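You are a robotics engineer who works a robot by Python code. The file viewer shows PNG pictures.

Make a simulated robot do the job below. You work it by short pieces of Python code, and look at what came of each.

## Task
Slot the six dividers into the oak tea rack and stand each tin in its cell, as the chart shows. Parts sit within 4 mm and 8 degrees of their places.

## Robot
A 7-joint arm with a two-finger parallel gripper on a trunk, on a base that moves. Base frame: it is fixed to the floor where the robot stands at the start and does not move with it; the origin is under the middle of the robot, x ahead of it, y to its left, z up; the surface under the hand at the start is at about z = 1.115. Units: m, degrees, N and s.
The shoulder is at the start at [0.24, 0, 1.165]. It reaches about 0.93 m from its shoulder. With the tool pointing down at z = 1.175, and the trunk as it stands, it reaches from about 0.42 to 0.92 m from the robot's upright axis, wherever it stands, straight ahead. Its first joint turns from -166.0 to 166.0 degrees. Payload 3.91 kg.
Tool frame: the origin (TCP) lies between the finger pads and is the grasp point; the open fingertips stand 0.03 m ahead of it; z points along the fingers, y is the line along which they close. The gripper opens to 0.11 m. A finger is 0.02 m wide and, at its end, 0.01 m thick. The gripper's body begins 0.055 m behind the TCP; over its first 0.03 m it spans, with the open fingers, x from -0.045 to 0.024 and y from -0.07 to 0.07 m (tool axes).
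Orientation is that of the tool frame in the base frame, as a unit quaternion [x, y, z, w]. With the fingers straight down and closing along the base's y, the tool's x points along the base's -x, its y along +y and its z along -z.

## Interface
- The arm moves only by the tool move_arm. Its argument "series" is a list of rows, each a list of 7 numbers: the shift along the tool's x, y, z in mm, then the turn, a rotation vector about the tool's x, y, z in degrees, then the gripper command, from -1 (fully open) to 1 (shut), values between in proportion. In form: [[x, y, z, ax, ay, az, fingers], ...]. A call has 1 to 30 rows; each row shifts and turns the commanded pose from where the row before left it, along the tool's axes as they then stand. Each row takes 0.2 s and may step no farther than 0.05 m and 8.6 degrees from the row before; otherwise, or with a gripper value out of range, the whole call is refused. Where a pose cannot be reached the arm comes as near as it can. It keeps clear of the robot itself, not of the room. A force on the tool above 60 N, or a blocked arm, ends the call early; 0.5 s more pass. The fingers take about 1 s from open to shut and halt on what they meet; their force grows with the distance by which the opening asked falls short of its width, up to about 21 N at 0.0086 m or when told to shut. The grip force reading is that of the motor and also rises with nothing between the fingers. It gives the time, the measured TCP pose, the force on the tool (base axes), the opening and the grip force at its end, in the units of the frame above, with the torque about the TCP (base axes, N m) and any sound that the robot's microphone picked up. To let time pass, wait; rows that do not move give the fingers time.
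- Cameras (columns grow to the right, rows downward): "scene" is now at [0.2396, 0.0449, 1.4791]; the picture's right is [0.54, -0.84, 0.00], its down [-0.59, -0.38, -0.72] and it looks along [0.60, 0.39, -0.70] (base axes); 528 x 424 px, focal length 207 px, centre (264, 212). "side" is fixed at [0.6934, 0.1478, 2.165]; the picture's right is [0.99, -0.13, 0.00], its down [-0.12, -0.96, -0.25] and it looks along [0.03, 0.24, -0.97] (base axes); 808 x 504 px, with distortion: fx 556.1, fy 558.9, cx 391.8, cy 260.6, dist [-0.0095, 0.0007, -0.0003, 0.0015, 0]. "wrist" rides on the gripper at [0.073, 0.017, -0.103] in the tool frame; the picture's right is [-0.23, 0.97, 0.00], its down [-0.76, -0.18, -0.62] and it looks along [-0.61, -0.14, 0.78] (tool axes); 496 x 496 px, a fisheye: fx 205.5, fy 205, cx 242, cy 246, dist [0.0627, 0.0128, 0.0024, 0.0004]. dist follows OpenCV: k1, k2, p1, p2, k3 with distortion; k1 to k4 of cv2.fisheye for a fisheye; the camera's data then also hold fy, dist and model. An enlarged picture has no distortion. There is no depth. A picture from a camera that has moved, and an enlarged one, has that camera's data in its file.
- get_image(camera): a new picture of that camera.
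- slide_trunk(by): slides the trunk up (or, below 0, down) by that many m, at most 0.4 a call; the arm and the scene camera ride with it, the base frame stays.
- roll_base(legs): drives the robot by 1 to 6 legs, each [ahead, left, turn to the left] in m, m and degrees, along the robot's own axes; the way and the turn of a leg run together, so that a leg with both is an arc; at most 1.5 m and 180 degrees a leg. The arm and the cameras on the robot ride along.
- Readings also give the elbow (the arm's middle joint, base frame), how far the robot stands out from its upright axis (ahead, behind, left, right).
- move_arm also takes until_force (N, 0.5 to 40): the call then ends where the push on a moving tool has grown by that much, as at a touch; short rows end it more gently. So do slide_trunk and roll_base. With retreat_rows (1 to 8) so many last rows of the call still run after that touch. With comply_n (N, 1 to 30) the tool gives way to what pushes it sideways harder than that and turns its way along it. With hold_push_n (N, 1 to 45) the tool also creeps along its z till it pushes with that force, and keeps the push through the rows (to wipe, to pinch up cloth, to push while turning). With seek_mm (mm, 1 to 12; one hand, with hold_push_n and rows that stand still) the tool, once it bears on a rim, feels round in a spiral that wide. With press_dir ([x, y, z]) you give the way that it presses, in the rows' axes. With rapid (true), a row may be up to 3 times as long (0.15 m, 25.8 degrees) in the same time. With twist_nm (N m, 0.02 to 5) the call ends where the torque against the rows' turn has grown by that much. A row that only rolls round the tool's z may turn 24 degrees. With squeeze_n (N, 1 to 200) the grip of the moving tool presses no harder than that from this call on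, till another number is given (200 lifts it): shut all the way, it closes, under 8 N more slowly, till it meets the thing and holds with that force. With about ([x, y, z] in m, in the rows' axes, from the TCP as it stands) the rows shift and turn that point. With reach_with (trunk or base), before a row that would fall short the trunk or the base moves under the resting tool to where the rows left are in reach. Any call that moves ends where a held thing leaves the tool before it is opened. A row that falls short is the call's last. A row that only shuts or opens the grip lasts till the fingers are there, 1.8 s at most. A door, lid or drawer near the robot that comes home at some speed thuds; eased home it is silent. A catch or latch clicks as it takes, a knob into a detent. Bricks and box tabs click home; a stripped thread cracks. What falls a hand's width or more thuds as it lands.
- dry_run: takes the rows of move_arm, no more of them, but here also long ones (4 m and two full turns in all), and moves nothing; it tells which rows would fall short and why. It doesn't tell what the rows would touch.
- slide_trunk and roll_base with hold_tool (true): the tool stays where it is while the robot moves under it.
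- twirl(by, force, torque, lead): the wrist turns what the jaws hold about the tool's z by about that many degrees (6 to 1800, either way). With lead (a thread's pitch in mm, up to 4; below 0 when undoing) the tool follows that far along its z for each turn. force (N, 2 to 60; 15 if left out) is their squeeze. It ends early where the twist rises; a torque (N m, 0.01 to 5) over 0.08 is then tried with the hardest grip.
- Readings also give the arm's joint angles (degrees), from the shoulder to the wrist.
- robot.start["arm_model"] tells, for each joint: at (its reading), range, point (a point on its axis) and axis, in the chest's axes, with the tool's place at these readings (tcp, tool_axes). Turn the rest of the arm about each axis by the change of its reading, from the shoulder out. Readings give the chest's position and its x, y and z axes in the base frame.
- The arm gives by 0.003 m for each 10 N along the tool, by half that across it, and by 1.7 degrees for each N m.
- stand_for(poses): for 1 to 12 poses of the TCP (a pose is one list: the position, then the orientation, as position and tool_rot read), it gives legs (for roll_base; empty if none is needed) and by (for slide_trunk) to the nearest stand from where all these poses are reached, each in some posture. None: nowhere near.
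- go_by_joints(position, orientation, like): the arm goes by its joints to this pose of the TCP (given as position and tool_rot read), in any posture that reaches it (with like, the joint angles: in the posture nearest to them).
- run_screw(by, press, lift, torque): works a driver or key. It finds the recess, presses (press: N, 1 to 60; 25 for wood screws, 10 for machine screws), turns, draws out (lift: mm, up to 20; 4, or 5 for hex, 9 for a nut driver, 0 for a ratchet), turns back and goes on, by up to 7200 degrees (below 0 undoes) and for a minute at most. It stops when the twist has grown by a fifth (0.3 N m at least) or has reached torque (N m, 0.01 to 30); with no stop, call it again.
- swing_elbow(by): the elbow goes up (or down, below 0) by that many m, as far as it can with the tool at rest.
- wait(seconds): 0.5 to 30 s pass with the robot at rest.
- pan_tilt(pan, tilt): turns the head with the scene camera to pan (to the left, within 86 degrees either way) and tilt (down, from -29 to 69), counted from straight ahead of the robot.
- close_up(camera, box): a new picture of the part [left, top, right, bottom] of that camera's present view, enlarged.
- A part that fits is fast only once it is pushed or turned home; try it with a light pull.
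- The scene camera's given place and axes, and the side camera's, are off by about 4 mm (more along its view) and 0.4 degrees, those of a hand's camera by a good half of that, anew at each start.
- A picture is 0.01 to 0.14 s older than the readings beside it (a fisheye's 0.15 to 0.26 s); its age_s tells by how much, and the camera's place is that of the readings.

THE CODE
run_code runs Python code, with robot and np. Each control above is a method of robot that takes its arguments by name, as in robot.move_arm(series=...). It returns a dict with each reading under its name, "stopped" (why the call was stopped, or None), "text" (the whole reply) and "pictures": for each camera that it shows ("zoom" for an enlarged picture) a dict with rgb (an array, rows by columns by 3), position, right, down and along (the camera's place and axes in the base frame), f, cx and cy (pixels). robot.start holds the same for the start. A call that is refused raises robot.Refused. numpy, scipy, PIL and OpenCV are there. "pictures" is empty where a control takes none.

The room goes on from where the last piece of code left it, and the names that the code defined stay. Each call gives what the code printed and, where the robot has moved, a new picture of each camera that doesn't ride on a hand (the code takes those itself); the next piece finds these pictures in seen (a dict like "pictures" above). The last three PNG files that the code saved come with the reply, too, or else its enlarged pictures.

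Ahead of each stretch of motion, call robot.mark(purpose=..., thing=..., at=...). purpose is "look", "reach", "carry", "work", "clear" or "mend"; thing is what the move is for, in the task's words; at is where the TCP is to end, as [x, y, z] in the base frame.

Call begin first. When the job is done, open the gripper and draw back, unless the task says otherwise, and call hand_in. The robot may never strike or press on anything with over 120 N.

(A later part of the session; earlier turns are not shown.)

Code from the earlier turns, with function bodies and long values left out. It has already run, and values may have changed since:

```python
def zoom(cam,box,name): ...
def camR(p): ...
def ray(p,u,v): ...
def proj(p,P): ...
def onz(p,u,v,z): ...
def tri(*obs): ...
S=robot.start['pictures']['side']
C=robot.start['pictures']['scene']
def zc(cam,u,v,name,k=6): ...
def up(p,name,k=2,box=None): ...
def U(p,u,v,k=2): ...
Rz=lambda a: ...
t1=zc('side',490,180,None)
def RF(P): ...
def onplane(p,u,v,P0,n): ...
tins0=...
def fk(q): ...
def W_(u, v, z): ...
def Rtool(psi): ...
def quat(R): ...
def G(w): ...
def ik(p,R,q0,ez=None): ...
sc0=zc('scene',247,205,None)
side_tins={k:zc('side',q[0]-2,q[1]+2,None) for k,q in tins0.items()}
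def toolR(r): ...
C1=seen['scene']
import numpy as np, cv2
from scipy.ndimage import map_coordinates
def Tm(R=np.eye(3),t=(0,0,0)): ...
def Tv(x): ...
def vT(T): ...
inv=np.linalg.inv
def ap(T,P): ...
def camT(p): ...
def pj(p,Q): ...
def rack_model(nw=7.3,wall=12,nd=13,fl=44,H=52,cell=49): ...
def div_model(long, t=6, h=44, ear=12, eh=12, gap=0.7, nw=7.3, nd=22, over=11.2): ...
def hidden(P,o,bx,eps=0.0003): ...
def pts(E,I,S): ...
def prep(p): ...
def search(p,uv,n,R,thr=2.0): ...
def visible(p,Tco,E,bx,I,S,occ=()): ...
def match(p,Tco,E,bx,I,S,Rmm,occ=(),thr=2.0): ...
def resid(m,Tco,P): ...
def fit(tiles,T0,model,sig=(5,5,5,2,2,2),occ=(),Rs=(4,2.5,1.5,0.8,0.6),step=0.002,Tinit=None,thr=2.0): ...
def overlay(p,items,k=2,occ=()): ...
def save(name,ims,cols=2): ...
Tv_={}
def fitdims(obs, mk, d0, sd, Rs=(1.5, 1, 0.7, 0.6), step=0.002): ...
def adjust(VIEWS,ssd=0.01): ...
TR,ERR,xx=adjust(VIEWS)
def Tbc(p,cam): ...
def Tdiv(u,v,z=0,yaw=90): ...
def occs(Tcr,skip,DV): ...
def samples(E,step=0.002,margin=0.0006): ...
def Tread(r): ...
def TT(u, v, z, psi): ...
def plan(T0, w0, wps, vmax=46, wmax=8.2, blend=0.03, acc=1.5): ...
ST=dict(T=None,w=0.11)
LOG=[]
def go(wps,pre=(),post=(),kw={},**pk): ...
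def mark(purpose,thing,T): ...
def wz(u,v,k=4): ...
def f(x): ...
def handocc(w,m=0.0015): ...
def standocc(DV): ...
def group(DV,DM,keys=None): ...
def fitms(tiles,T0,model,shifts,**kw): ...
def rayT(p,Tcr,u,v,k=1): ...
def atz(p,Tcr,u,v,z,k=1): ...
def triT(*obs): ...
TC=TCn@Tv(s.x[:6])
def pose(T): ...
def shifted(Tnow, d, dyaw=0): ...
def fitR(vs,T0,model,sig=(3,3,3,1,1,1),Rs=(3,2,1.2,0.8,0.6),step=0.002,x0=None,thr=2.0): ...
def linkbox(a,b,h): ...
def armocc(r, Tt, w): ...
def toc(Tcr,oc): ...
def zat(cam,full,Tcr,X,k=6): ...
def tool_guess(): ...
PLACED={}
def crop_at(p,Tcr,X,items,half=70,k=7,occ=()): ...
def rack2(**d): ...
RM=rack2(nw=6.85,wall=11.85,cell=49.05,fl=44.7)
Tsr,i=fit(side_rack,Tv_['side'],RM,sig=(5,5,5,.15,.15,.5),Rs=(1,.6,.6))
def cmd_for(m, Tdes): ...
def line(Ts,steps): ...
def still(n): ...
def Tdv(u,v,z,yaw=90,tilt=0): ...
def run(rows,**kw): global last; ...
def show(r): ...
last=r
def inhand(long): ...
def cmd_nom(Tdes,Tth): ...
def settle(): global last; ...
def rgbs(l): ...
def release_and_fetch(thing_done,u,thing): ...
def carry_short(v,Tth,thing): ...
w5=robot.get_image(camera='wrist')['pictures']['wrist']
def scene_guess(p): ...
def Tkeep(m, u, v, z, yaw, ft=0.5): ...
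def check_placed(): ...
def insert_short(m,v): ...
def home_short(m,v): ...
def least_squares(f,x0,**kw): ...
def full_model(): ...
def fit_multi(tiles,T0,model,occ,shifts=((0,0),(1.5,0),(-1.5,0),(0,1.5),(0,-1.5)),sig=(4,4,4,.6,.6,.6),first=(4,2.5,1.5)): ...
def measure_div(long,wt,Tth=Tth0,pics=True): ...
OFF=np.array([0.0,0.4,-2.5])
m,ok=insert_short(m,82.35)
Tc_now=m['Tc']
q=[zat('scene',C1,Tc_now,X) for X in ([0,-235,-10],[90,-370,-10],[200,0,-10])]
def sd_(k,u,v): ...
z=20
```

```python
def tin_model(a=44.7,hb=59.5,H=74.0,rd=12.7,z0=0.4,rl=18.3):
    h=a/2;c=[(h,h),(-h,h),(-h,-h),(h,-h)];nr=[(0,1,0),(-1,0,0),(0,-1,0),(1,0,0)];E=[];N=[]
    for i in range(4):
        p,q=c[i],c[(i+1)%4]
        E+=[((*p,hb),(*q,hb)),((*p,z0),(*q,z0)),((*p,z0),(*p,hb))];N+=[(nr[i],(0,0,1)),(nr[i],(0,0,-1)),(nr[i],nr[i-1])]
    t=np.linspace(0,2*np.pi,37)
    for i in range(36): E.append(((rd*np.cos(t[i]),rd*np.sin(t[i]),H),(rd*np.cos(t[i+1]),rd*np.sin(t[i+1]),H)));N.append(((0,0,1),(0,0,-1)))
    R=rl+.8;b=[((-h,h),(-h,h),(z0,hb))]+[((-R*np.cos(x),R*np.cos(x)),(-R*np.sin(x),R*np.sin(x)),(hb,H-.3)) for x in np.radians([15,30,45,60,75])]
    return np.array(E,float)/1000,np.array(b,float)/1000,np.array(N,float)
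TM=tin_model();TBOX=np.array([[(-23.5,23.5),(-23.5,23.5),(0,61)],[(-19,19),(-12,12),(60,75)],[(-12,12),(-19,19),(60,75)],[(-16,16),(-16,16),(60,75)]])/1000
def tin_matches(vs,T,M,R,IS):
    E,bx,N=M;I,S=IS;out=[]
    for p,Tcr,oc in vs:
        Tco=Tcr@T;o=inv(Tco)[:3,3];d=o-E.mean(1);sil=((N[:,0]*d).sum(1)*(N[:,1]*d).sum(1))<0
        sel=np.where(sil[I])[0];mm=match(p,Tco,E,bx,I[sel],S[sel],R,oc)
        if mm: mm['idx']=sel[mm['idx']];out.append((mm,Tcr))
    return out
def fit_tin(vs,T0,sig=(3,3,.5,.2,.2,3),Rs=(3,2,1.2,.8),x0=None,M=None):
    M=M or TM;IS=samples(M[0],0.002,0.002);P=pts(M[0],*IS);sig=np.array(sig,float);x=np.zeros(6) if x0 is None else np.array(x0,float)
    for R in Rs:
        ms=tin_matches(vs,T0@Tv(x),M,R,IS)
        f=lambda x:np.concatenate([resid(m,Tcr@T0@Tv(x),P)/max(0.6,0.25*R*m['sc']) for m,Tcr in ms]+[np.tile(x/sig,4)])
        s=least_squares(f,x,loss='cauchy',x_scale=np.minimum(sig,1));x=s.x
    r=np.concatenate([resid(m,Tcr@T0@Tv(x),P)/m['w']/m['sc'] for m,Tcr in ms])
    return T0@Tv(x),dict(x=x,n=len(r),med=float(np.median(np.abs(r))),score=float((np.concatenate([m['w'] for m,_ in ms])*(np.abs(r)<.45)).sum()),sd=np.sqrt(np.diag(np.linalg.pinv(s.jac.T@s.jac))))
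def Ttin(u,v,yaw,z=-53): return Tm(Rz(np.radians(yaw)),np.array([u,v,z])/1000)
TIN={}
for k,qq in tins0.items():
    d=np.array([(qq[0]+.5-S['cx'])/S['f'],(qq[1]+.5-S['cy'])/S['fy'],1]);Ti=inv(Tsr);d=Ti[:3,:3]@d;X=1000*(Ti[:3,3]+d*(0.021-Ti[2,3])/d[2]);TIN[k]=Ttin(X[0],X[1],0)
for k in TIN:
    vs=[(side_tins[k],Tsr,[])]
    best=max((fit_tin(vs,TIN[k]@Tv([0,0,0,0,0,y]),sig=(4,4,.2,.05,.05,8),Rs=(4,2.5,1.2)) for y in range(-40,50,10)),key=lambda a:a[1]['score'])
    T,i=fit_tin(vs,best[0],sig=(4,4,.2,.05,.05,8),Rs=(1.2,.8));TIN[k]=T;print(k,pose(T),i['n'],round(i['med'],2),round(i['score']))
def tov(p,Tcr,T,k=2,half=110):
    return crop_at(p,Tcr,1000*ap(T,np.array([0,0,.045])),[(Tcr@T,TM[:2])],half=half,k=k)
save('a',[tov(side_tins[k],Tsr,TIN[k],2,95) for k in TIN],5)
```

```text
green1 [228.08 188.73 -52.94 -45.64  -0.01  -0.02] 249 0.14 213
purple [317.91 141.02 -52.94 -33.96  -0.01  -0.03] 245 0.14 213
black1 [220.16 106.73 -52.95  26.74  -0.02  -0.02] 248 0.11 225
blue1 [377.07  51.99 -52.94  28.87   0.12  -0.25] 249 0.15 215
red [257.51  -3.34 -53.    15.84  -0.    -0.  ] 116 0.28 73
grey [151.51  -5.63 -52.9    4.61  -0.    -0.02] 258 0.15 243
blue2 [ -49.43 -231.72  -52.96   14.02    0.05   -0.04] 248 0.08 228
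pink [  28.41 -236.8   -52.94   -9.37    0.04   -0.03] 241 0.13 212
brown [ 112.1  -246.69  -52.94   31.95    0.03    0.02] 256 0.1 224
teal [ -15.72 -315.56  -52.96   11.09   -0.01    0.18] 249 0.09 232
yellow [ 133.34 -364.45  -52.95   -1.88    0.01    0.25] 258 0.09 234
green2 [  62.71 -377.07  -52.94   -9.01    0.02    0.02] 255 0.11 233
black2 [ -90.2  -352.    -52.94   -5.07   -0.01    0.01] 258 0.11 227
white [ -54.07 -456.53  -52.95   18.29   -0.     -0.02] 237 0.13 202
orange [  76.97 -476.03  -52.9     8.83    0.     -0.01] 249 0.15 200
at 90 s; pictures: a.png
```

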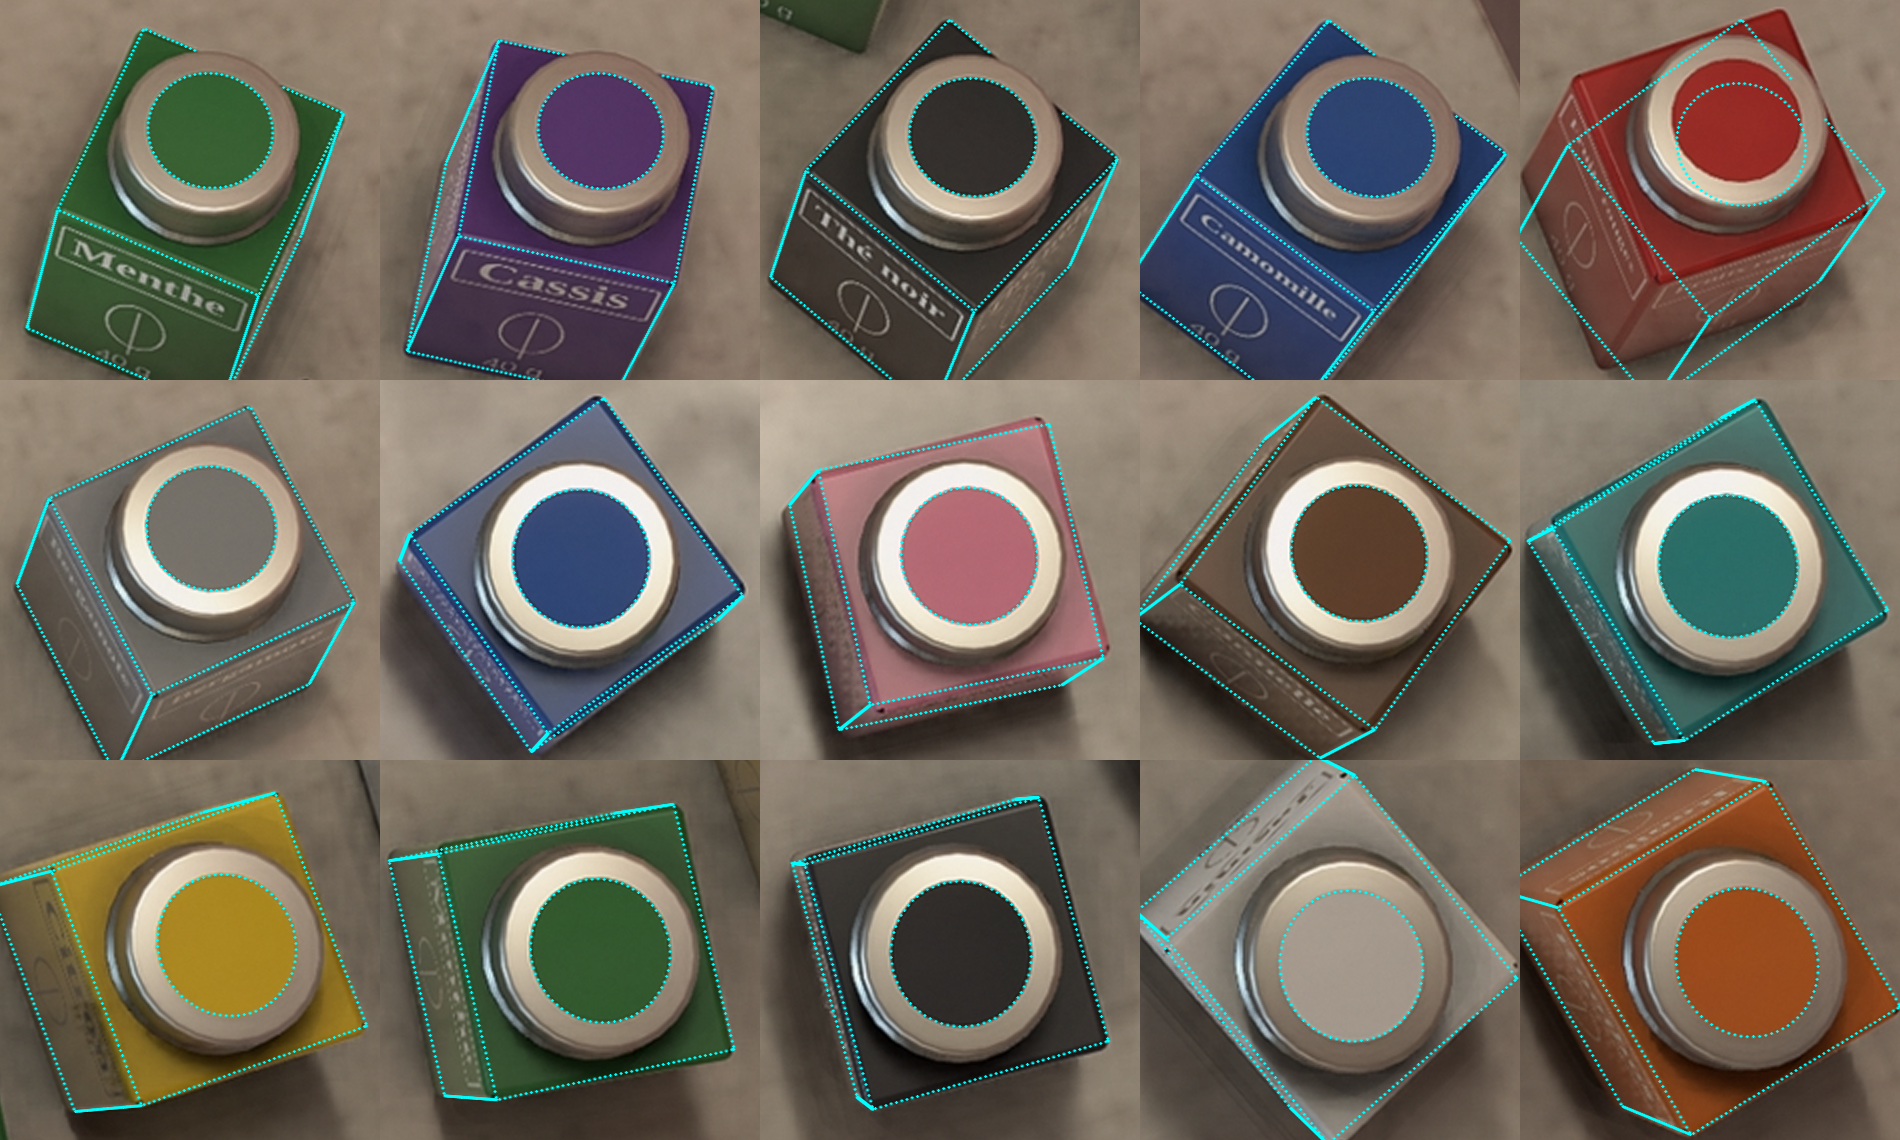

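```python
TIN['red']=Ttin(258.7,1.8,-2)
def nocc(Tcr,k,TT_=None): return [(Tcr@T,TBOX) for j,T in (TT_ or TIN).items() if j!=k and np.linalg.norm(T[:2,3]-(TT_ or TIN)[k][:2,3])<0.13]
for a in (45.2,45.6,46.0,46.4):
    Mx=tin_model(a=a);out=[]
    for k in('pink','blue2','brown','grey','red','green1'):
        T,i=max((fit_tin([(side_tins[k],Tsr,nocc(Tsr,k))],TIN[k]@Tv([0,0,0,0,0,y]),sig=(4,4,.2,.05,.05,8),Rs=(1.5,.8),M=Mx) for y in(-4,0,4)),key=lambda a:a[1]['score']);out.append((k,pose(T)[3],round(i['med'],2),round(i['score'])))
    print(a,out)
for a in (44.7,45.2,45.6,46.0):
  for hb in (59,59.5,60):
    Mx=tin_model(a=a,hb=hb);out=[]
    for k in('pink','blue2'):
        T,i=max((fit_tin([(q[0],Tc_now,nocc(Tc_now,k))],TIN[k]@Tv([0,0,0,0,0,y]),sig=(1,1,.5,.05,.05,8),Rs=(1.5,.8),M=Mx) for y in(-4,0,4)),key=lambda a:a[1]['score']);out.append((k,pose(T)[:4],round(i['med'],2),round(i['score'])))
    print(a,hb,out)
```

```text
45.2 [('pink', np.float64(-8.31), 0.13, 216), ('blue2', np.float64(15.07), 0.08, 224), ('brown', np.float64(29.57), 0.11, 234), ('grey', np.float64(4.95), 0.1, 254), ('red', np.float64(-1.7), 0.09, 246), ('green1', np.float64(-44.74), 0.15, 224)]
45.6 [('pink', np.float64(-6.52), 0.13, 234), ('blue2', np.float64(16.28), 0.08, 253), ('brown', np.float64(29.22), 0.08, 243), ('grey', np.float64(7.08), 0.14, 237), ('red', np.float64(0.08), 0.11, 230), ('green1', np.float64(-44.29), 0.15, 231)]
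46.0 [('pink', np.float64(-5.99), 0.12, 243), ('blue2', np.float64(16.53), 0.08, 251), ('brown', np.float64(28.62), 0.11, 240), ('grey', np.float64(4.98), 0.13, 218), ('red', np.float64(-1.66), 0.14, 216), ('green1', np.float64(-45.15), 0.15, 230)]
46.4 [('pink', np.float64(-6.16), 0.12, 215), ('blue2', np.float64(16.66), 0.09, 237), ('brown', np.float64(28.13), 0.11, 232), ('grey', np.float64(4.97), 0.17, 213), ('red', np.float64(-1.74), 0.12, 216), ('green1', np.float64(-44.43), 0.16, 222)]
44.7 59 [('pink', array([  28.44, -236.64,  -52.87,   -3.43]), 0.13, 172), ('blue2', array([ -52.66, -228.95,  -47.11,   17.25]), 0.04, 216)]
44.7 59.5 [('pink', array([  28.4 , -236.56,  -52.8 ,   -4.15]), 0.15, 179), ('blue2', array([ -52.65, -228.96,  -47.17,   16.82]), 0.04, 222)]
44.7 60 [('pink', array([  28.41, -236.5 ,  -52.78,   -4.86]), 0.16, 186), ('blue2', array([ -52.61, -228.99,  -47.26,   16.77]), 0.05, 230)]
45.2 59 [('pink', array([  28.36, -236.59,  -52.79,   -4.67]), 0.14, 179), ('blue2', array([ -50.28, -230.97,  -51.38,   17.66]), 0.12, 216)]
45.2 59.5 [('pink', array([  28.31, -236.52,  -52.73,   -5.24]), 0.16, 181), ('blue2', array([ -50.04, -231.16,  -51.81,   17.74]), 0.12, 215)]
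45.2 60 [('pink', array([  28.31, -236.46,  -52.72,   -5.65]), 0.19, 184), ('blue2', array([ -50.06, -231.15,  -51.77,   17.64]), 0.13, 213)]
45.6 59 [('pink', array([  28.26, -236.48,  -52.64,   -5.94]), 0.15, 180), ('blue2', array([ -49.5 , -231.63,  -52.77,   17.85]), 0.16, 214)]
45.6 59.5 [('pink', array([  26.11, -234.91,  -49.58,   -6.65]), 0.14, 205), ('blue2', array([ -49.56, -231.58,  -52.69,   17.4 ]), 0.16, 207)]
45.6 60 [('pink', array([  28.08, -236.24,  -52.5 ,   -6.35]), 0.21, 201), ('blue2', array([ -49.51, -231.62,  -52.72,   17.84]), 0.15, 211)]
46.0 59 [('pink', array([  28.24, -236.44,  -52.63,   -6.87]), 0.17, 200), ('blue2', array([ -50.1 , -231.04,  -51.62,   16.15]), 0.12, 200)]
46.0 59.5 [('pink', array([  28.24, -236.4 ,  -52.7 ,   -6.89]), 0.19, 197), ('blue2', array([ -49.87, -231.24,  -52.09,   16.19]), 0.12, 198)]
46.0 60 [('pink', array([  28.26, -236.42,  -52.72,   -7.21]), 0.2, 192), ('blue2', array([ -49.52, -231.55,  -52.71,   16.87]), 0.15, 196)]
at 90 s; pictures: none, as the robot has not moved
```

```python
TP=dict(a=46.0,hb=60.0,H=74.0,r=1.6,rd=12.7)
def tin_view_edges(o,a,hb,H,r,rd):
    E,bx,N=tin_model(a=a-2*r,hb=hb-r,H=H,rd=rd,z0=r);E=E.copy();d=o-E.mean(1);sil=((N[:,0]*d).sum(1)*(N[:,1]*d).sum(1))<0
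    for i in range(12):
        t=E[i,1]-E[i,0];n=np.cross(t,d[i]);n/=np.linalg.norm(n)
        if n@(N[i,0]+N[i,1])<0: n=-n
        E[i]+=n*r/1000
    bx=bx.copy();bx[1:,2,0]=hb/1000
    return E,bx,sil
IS_T=samples(tin_model()[0],0.002,0.003)
def fit_tin(vs,T0,sig=(3,3,.5,.2,.2,3),Rs=(3,2,1.2,.8),x0=None,tp=None,bias=0.25):
    tp=tp or TP;I,S_=IS_T;sig=np.array(sig,float);x=np.zeros(6) if x0 is None else np.array(x0,float)
    for it,R in enumerate(Rs):
        ms=[];T=T0@Tv(x)
        for p,Tcr,oc in vs:
            Tco=Tcr@T;E,bx,sil=tin_view_edges(inv(Tco)[:3,3],**tp);sel=np.where(sil[I])[0];mm=match(p,Tco,E,bx,I[sel],S_[sel],R,oc)
            if mm: mm['idx']=sel[mm['idx']];ms.append((mm,Tcr,pts(E,I,S_)))
        if not ms: return T0,dict(x=x,n=0,med=9,score=0,sd=np.ones(6)*9)
        nb=12*len(ms) if it==len(Rs)-1 and bias else 0
        def f(y):
            T=T0@Tv(y[:6]);out=[]
            for j,(m,Tcr,P) in enumerate(ms):
                r=resid(m,Tcr@T,P)
                if nb: r=r-np.r_[y[6+12*j:18+12*j],np.zeros(36)][I[m['idx']]]*m['sc']*m['w']
                out.append(r/max(0.6,0.25*R*m['sc']))
            return np.concatenate(out+[np.tile(y[:6]/sig/3,36),np.tile(y[6:]/bias/3,9) if nb else []])
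        s=least_squares(f,np.r_[x,np.zeros(nb)],loss='cauchy',x_scale=np.r_[np.minimum(sig,1),np.ones(nb)*.3]);x=s.x[:6]
    r=np.concatenate([resid(m,Tcr@T0@Tv(x),P)/m['w']/m['sc'] for m,Tcr,P in ms])
    return T0@Tv(x),dict(x=x,n=len(r),med=float(np.median(np.abs(r))),score=float((np.concatenate([m['w'] for m,_,_ in ms])*np.exp(-(r/.4)**2)).sum()),sd=np.sqrt(np.diag(np.linalg.pinv(s.jac.T@s.jac)))[:6])
for a,r_ in ((45.5,1.6),(46,1.2),(46,1.6),(46,2.2),(46.5,2.2)):
    tp=dict(TP,a=a,r=r_);out=[]
    for k in('pink','blue2','grey','red','green1'):
        T,i=max((fit_tin([(side_tins[k],Tsr,nocc(Tsr,k))],TIN[k]@Tv([0,0,0,0,0,y]),sig=(4,4,.2,.05,.05,8),Rs=(1.5,1,.8),tp=tp) for y in(-3,3)),key=lambda a:a[1]['score']);out.append((k,float(pose(T)[3]),round(i['med'],2),round(i['score'])))
    for k in('pink','blue2'):
        T,i=max((fit_tin([(q[0],Tc_now,nocc(Tc_now,k))],TIN[k]@Tv([0,0,0,0,0,y]),sig=(1,1,.3,.05,.05,8),Rs=(1.5,1,.8),tp=tp) for y in(-3,3)),key=lambda a:a[1]['score']);out.append((k,float(pose(T)[3]),round(i['med'],2),round(i['score'])))
    print(a,r_,out)
```

```text
45.5 1.6 [('pink', -8.5, 0.13, 183), ('blue2', 14.25, 0.08, 199), ('grey', 4.91, 0.15, 198), ('red', -1.8, 0.11, 205), ('green1', -45.04, 0.14, 196), ('pink', -8.18, 0.09, 150), ('blue2', 14.16, 0.14, 174)]
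46 1.2 [('pink', -6.37, 0.12, 217), ('blue2', 16.0, 0.08, 231), ('grey', 5.21, 0.13, 206), ('red', -1.72, 0.1, 203), ('green1', -44.77, 0.15, 186), ('pink', -6.31, 0.15, 149), ('blue2', 15.97, 0.16, 176)]
46 1.6 [('pink', -6.43, 0.13, 210), ('blue2', 15.98, 0.08, 228), ('grey', 4.6, 0.12, 215), ('red', -2.04, 0.09, 211), ('green1', -44.67, 0.15, 191), ('pink', -6.19, 0.15, 149), ('blue2', 16.12, 0.15, 178)]
46 2.2 [('pink', -6.45, 0.14, 194), ('blue2', 15.99, 0.09, 218), ('grey', 4.92, 0.14, 207), ('red', -1.81, 0.1, 209), ('green1', -44.7, 0.14, 196), ('pink', -8.55, 0.09, 153), ('blue2', 13.56, 0.14, 174)]
46.5 2.2 [('pink', -6.38, 0.11, 226), ('blue2', 16.02, 0.07, 235), ('grey', 4.87, 0.13, 208), ('red', -1.73, 0.1, 206), ('green1', -44.5, 0.16, 175), ('pink', -6.26, 0.14, 150), ('blue2', 16.04, 0.15, 175)]
at 90 s; pictures: none, as the robot has not moved
```

```python
def yaw_scan(vs,T,span=7,step=0.5,bottom=True):
    s=np.linspace(-19,19,39);o=np.arange(19.5,25.6,0.25);ang=np.arange(-span,span+.01,step);sc=np.zeros(len(ang))
    for p,Tcr,oc in vs:
        g=prep(p);Tco=Tcr@T;cam=inv(Tco)[:3,3];H,W_=g.shape[:2]
        for z in ([59.3,0.7] if bottom else [59.3]):
            for e in range(4):
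                R0=Rz(e*np.pi/2)
                if z<1 and (R0.T@cam)[0]<0.026: continue
                c=(np.c_[np.full(39,23.4),s,np.full(39,z+(.9 if z>1 else 0))]/1000)@R0.T;Q=ap(Tco,c);uv=pj(p,Q)
                ok=(Q[:,2]>.01)&(uv[:,0]>14)&(uv[:,0]<W_-15)&(uv[:,1]>14)&(uv[:,1]<H-15)
                ci=(np.c_[np.full(39,21.5),s,np.full(39,60.2)]/1000)@R0.T
                ok&=~hidden(c,cam,TBOX[1:])
                if z>1: ok&=~hidden(ci,cam,TBOX[1:])
                for To,b in oc: Ti=inv(To);ok&=~hidden(ap(Ti,Q),Ti[:3,3],b)
                if ok.sum()<10: continue
                G_=np.stack(np.meshgrid(o,s[ok],indexing='ij'),-1).reshape(-1,2);G_=np.c_[G_,np.full(len(G_),z)]/1000;v=[]
                for a in ang:
                    uv=pj(p,ap(Tco,G_@Rz(e*np.pi/2+np.radians(a)).T))
                    pr=np.stack([map_coordinates(g[:,:,ch],[uv[:,1],uv[:,0]],order=1,mode='nearest') for ch in range(3)],-1).reshape(len(o),-1,3).mean(1)
                    v.append((np.diff(pr,axis=0)**2).sum())
                v=np.array(v);sc+=ok.sum()*v/(v.max()+20)
    j=int(np.clip(sc.argmax(),1,len(ang)-2));a,b,c=sc[j-1:j+2]
    return ang[j]+step*np.clip(.5*(a-c)/(a-2*b+c-1e-12),-1,1),sc.max()/(sc.min()+1e-9)
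def locate_tin(vs,T,sig=(3,3,.3,.05,.05),Rs=(3,1.5,1),span=7):
    T,i=fit_tin(vs,T,sig=list(sig)+[1.0],Rs=Rs,bias=0)
    dy,cf=yaw_scan(vs,T,span);T=T@Tv([0,0,0,0,0,dy])
    T,i=fit_tin(vs,T,sig=list(sig)+[0.01],Rs=(1,.8))
    d2,cf=yaw_scan(vs,T,2,.25);i['cf']=cf;return T@Tv([0,0,0,0,0,d2]),i
for k in TIN:
    T,i=locate_tin([(side_tins[k],Tsr,nocc(Tsr,k))],TIN[k]);TIN[k]=T;print(k,pose(T),i['n'],round(i['med'],2))
for k in('pink','blue2'):
    T,i=locate_tin([(q[0],Tc_now,nocc(Tc_now,k))],TIN[k]@Tv([0,0,0,0,0,2]));print('scene',k,pose(T),i['n'],round(i['med'],2))
TM=tin_model(a=45.4)
save('a',[tov(side_tins[k],Tsr,TIN[k],2,95) for k in TIN],5)
```

```text
green1 [228.02 188.64 -52.86 -45.03   0.01  -0.05] 247 0.15
purple [317.83 140.94 -52.85 -33.96  -0.02  -0.03] 242 0.15
black1 [220.12 106.6  -52.84  27.48  -0.03   0.01] 250 0.11
blue1 [377.04  51.86 -52.82  29.47   0.1   -0.22] 249 0.13
red [258.6    1.53 -52.9   -1.73   0.01  -0.01] 253 0.09
grey [151.45  -5.69 -52.79   4.93  -0.    -0.04] 258 0.12
blue2 [ -49.46 -231.76  -52.84   15.99    0.09   -0.04] 258 0.08
pink [  28.38 -236.85  -52.78   -6.31    0.06   -0.03] 258 0.13
brown [ 112.1  -246.68  -52.84   29.25    0.03    0.02] 256 0.09
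teal [ -15.76 -315.52  -52.83    8.43    0.01    0.19] 258 0.09
yellow [ 133.34 -364.48  -52.9    -3.62    0.01    0.29] 258 0.09
green2 [  62.74 -377.06  -52.86  -11.24    0.01    0.04] 258 0.11
black2 [ -90.22 -352.    -52.89   -6.45    0.      0.05] 258 0.09
white [ -54.12 -456.61  -52.83   21.19    0.     -0.01] 255 0.2
orange [  76.86 -476.03  -52.76    7.93    0.03    0.01] 258 0.13
scene pink [  28.21 -236.46  -52.59   -6.17    0.06   -0.04] 227 0.15
scene blue2 [ -49.67 -231.49  -52.52   16.13    0.08   -0.05] 235 0.14
at 90 s; pictures: a.png
```

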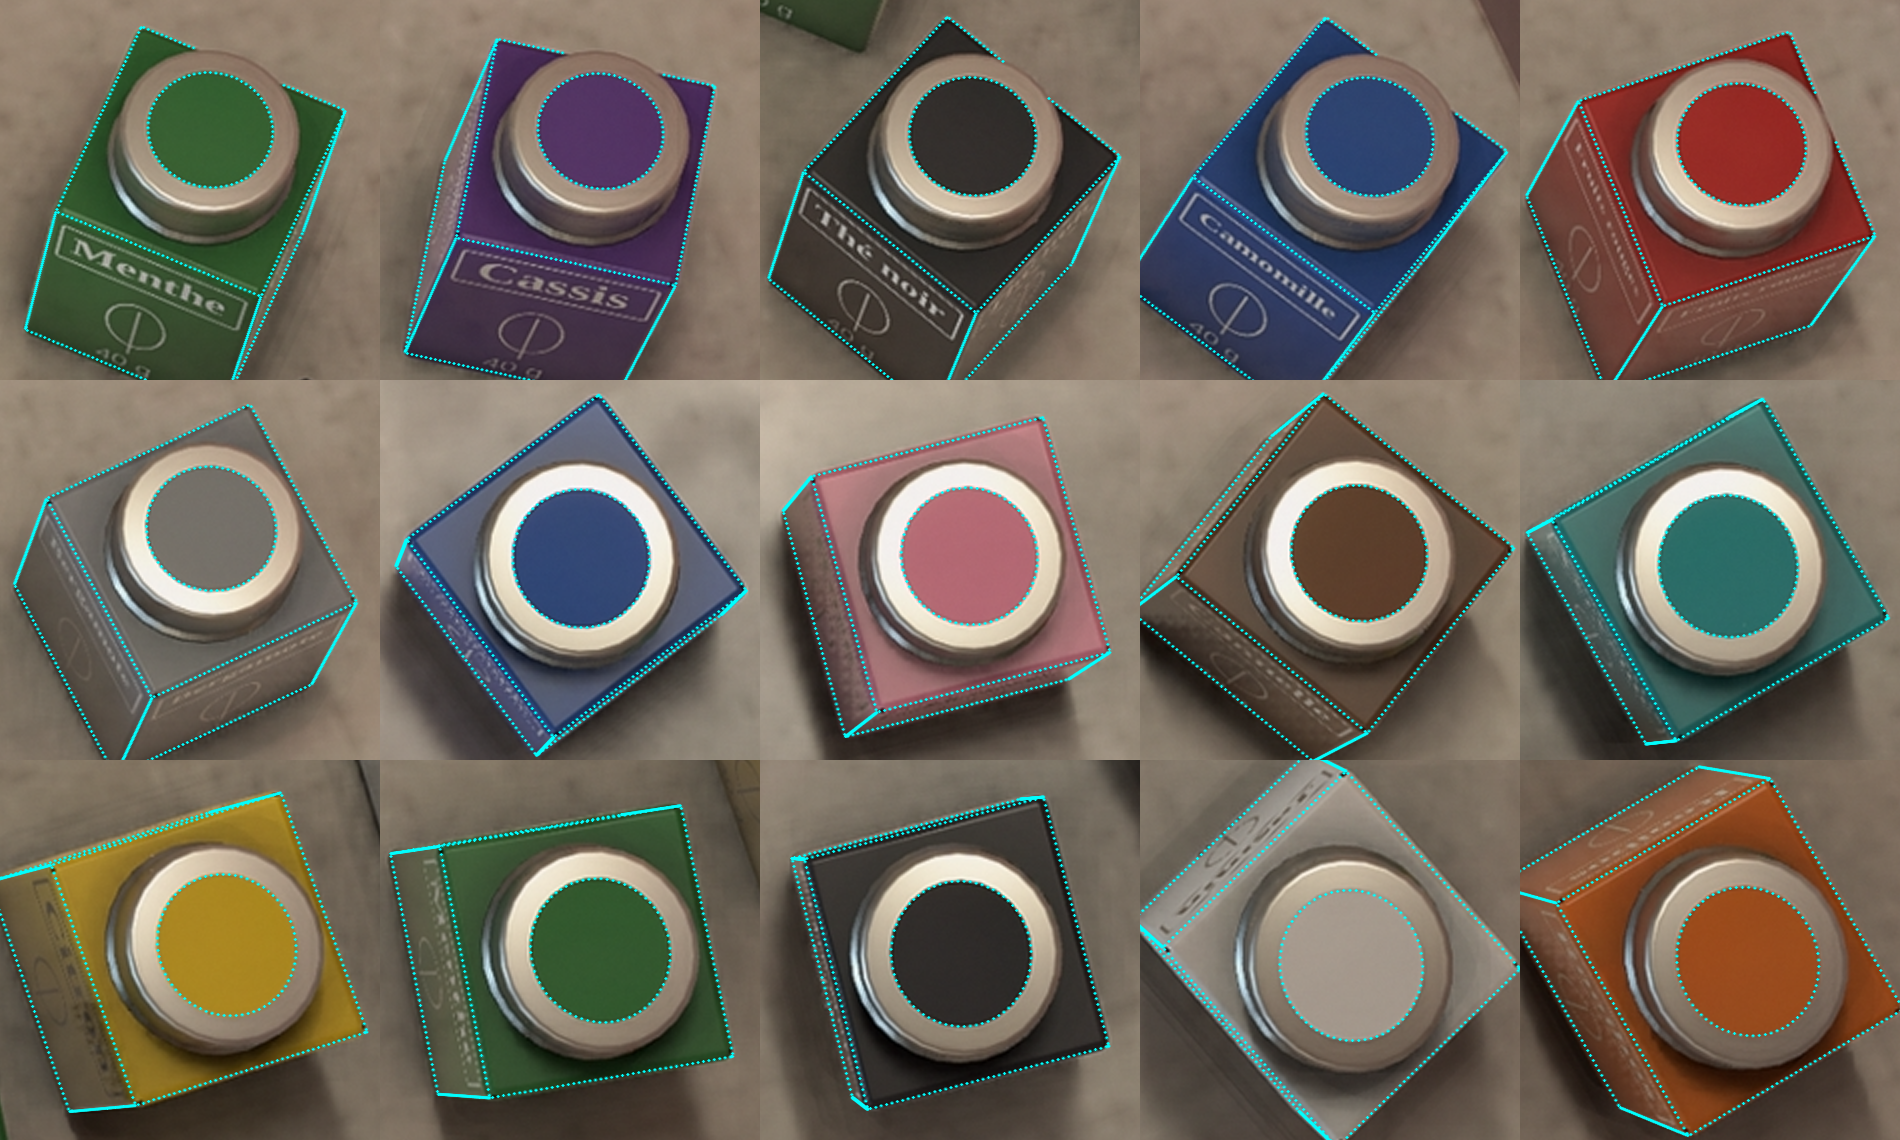

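```python
Cn=robot.get_image(camera='scene')['pictures']['scene']
# wall corner: a vertical line seen from the two stands
def vline(p,Tcr,uvs):
    o=inv(Tcr)[:3,3];ds=[rayT(p,Tcr,*q)[1] for q in uvs];return o[:2],np.mean([d[:2]/np.linalg.norm(d[:2]) for d in ds],0)
T0s,_=fit([sc0],Tv_['scene0'],RM,Rs=(1,.6))
a=vline(C,T0s,[(163,10),(190,120)]);b=vline(Cn,Tc_now,[(266,10),(266,150)]);c_=vline(S,Tsr,[(491,10)])
for x,y in((a,b),(b,c_)):
    t=np.linalg.solve(np.c_[x[1],-y[1]],y[0]-x[0]);print('wall corner',1000*(x[0]+t[0]*x[1]))
print('table back edge',atz(side_tins['blue1'],Tsr,404,253,21),[atz(t1,Tsr,*q,-53,2) for q in[(1447,0),(1615,345)]])
ch=zc('scene',455,245,None,k=2.6);up(ch,'a',2)
cw=zc('scene',330,150,None,k=2.2);up(cw,'b',2)
```

```text
wall corner [411.4616 545.373 ]
wall corner [464.9186 579.6696]
table back edge [369.8687  48.3517  21.    ] [array([443.1071, 181.3952, -53.    ]), array([443.3869,  95.4001, -53.    ])]
Traceback (most recent call last):
  File "code59", line 11, in <module>
    ch=zc('scene',455,245,None,k=2.6);up(ch,'a',2)
  File "code6", line 5, in zc
    r=robot.close_up(camera=cam,box=[int(round(u-w/2)),int(round(v-h/2)),int(round(u+w/2)),int(round(v+h/2))])
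Refused: 557 is not a number from 0 to 528
at 90 s; pictures: none, as the robot has not moved
```

```python
ch=zc('scene',438,245,None,k=3);up(ch,'a',2)
cw=zc('scene',330,150,None,k=2.2);up(cw,'b',2)
```

```text
at 90 s; pictures: a.png, b.png
```

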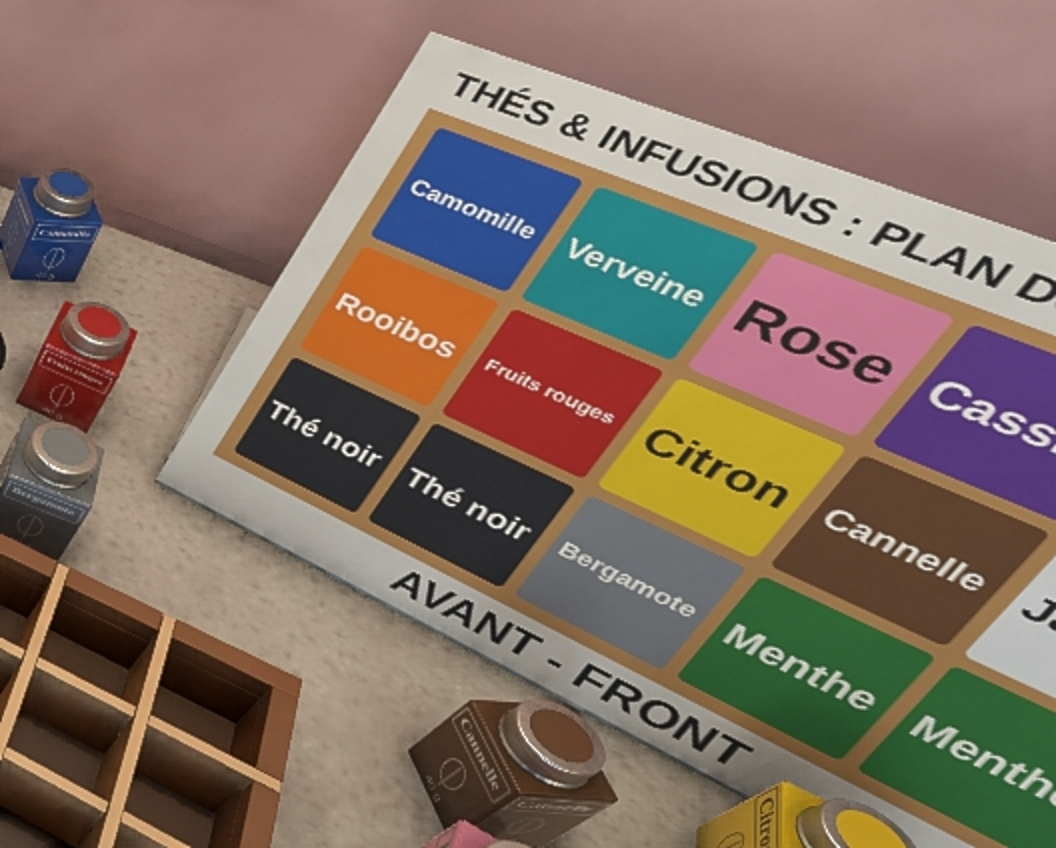

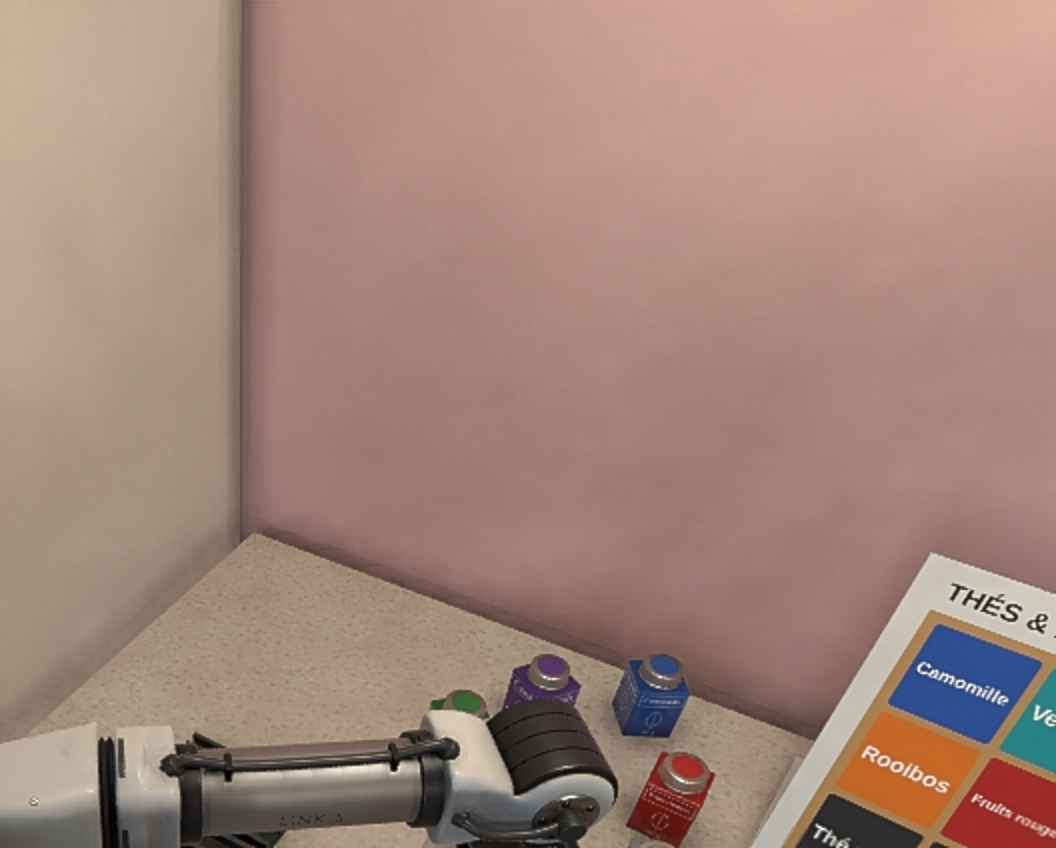

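```python
NAME=dict(green1='Menthe',green2='Menthe',purple='Cassis',black1='Thé noir',black2='Thé noir',blue1='Camomille',blue2='Camomille',red='Fruits rouges',grey='Bergamote',pink='Rose',brown='Cannelle',teal='Verveine',yellow='Citron',white='Jasmin',orange='Rooibos')
CELL=dict(grey=(-55,0),blue2=(55,-110),white=(0,-110),green2=(-55,-110),brown=(0,-55),yellow=(0,0),pink=(55,0),teal=(55,55),black2=(-55,55),orange=(0,110),red=(0,55),green1=(-55,-55),black1=(-55,110),purple=(55,-55),blue1=(55,110))
DONE=[]
GZ=93.5   # TCP above the tin's foot in the grip
def grasp_pose(T,psi_rel=90,dz=0):
    p=pose(T);return TT(p[0],p[1],p[2]+GZ+dz,p[3]+psi_rel)
def cmdof(T,off=None):
    T=T.copy();T[:3,3]+=(OFF if off is None else np.array(off))/1000;return TR@T
def checked(wps,post=(),**pk):
    rows=plan(ST['T'],ST['w'],wps,**pk)+list(post);t=robot.dry_run(series=rows)['text']
    assert 'every row is in reach' in t,t
    return run(rows)
def see_tin(k,Tt,name='a'):
    w=last['opening'];Twr=inv(TC)@inv(Tt);uv=pj(w5,ap(Twr@TIN[k],np.array([[0,0,.055]])))[0]
    wt=[wz(uv[0],uv[1],3.5)];hw=[(inv(TC),handocc(w,0.001))]
    T,i=locate_tin([(p,Twr,hw+nocc(Twr,k)) for p in wt],TIN[k],sig=(4,4,3,.3,.3),Rs=(5,3,2,1),span=4)
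    save(name,[overlay(wt[0],[(Twr@T,TM[:2])],1,hw),wt[0]['rgb']])
    print(k,'seen - known',np.round(pose(T)-pose(TIN[k]),2),i['n'],round(i['med'],2),'sd',np.round(i['sd'][:3],2));return inv(Tt)@T,i
Tc=inv(TR)@ST['T'];u0,v0,z0=1000*Tc[:3,3]
mark('clear','fourth short divider',TR@TT(u0,v0,50,0))
r=run([[0,0,0,0,0,0,G(0.024)]]);assert r['opening']>0.02
k='grey';OFF=np.array([0.5,0.5,-1.5])
mark('reach',NAME[k]+' tin',cmdof(grasp_pose(TIN[k])))
r=checked([(TR@TT(u0,v0,45,0),0.024),(TR@TT(u0+8,v0-5,88,5),0.04),(cmdof(grasp_pose(TIN[k],90,48)),0.052),(cmdof(grasp_pose(TIN[k],90,23)),0.052)],blend=[0.01,0.02,0.015],vmax=42,acc=2)
Tti,i=see_tin(k,tool_guess())
```

```text
t 91.7 tcp [-0.57 81.72 10.94  0.07 -0.25 -0.2 ] F [-0.1, -0.4, 0.8] tq [0.0, 0.0, 0.02] open 0.024 grip 0.1 q [-76.5, 82.8, 98.7, 125.4, -79.4, -87.2, 130.3] 
    ['mean force: [0.12, 0.21, -0.18]']
t 96.6 tcp [152.33  -6.26  60.44  95.25  -0.26  -0.23] F [0.4, 0.0, -0.2] tq [0.03, 0.01, 0.01] open 0.0517 grip 0.0 q [-48.8, 85.2, 89.5, 97.5, -85.5, -91.1, 36.0] 
grey seen - known [ 0.    0.    0.   -0.47  0.    0.  ] 0 9 sd [9. 9. 9.]
at 97 s; pictures: scene, side, a.png
```

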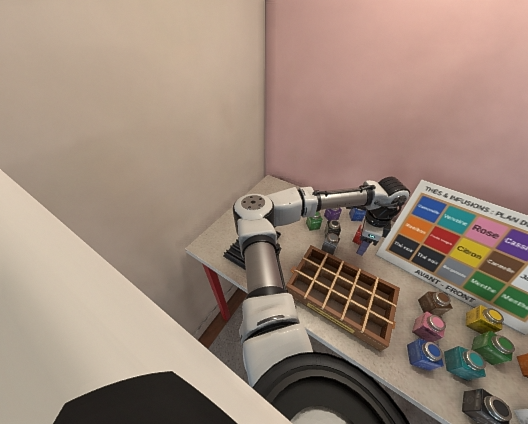

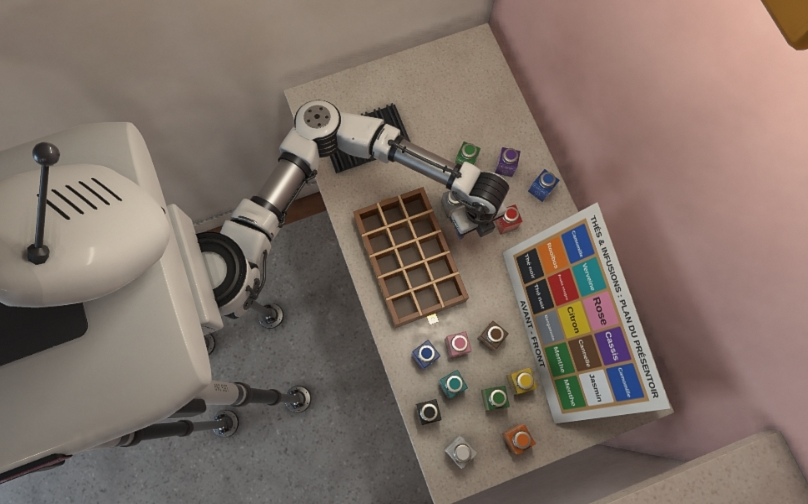

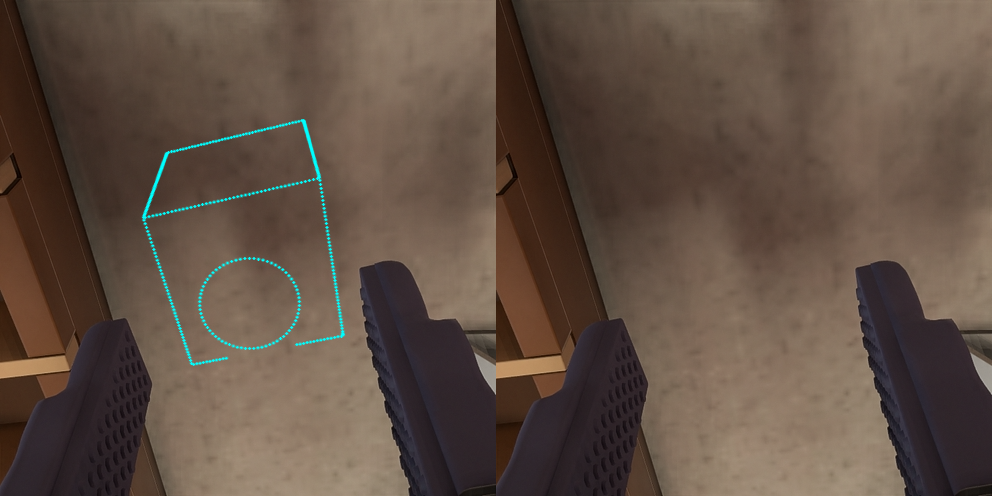

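```python
w6=robot.get_image(camera='wrist')['pictures']['wrist'];up(w6,'a')
up(zc('scene',340,238,None),'b',2);up(zc('side',470,205,None),'c',2)
print(last['text']);print(np.array(LOG[-1][0]))
```

```text
clock: 96.6
position: [0.9339, 0.5164, 0.9374]
tool_rot: [0.585, 0.811, -0.003, 0.0]
wrist_force: [0.4, 0.0, -0.2]
ft_torque: [0.03, 0.01, 0.01]
opening: 0.0517
finger_force: 0.0
joint angles: [-48.8, 85.2, 89.5, 97.5, -85.5, -91.1, 36.0]
elbow: [0.6178, 0.6993, 1.1379]
joints allow a turn about the tool's z of: [130.0, -210.0]
trunk travel left (down, up): [-0.683, -0.001]
robot x, y, heading: [0.189, 0.3438, 13.1]
stands out: [0.825, 0.34, 0.34, 0.34]
chest position: [0.3229, 0.3741, 1.1708]
chest axes: [[0.9738, 0.2276, 0.0], [-0.2276, 0.9738, 0.0], [0.0, 0.0, 1.0]]
head pan, tilt: [32.8, 44.3]
[[ -0.045    0.002  -13.377    0.003    0.066   -0.12     0.5636]
 [  1.245    0.818  -32.396    0.005    0.125   -1.047    0.5159]
 [  9.229    5.781  -30.43    -0.       0.      -5.819    0.3059]
 [ 11.064    8.299   -5.541   -0.      -0.003   -7.462    0.2515]
 [  9.905    9.62    -0.068   -0.      -0.002   -7.462    0.2325]
 [  8.572   10.824    0.064   -0.      -0.002   -7.462    0.2144]
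 [  7.094   11.846    0.064   -0.      -0.001   -7.462    0.1963]
 [  5.495   12.667    0.064   -0.      -0.001   -7.462    0.1782]
 [  3.803   13.273    0.064   -0.001   -0.      -7.462    0.1601]
 [  2.047   13.655    0.064   -0.001    0.      -7.462    0.142 ]
 [  0.257   13.805    0.064   -0.001    0.001   -7.462    0.1239]
 [ -1.538   13.721    0.065   -0.001    0.001   -7.462    0.1058]
 [ -3.307   13.405    0.065   -0.002    0.001   -7.462    0.0877]
 [ -5.02    12.862    0.329   -0.002    0.002   -7.462    0.0696]
 [ -5.414    9.857   11.426   -0.002    0.002   -6.078    0.0549]
 [ -0.139    0.199   13.365   -0.       0.      -0.131    0.0545]]
at 97 s; pictures: a.png, b.png, c.png
```

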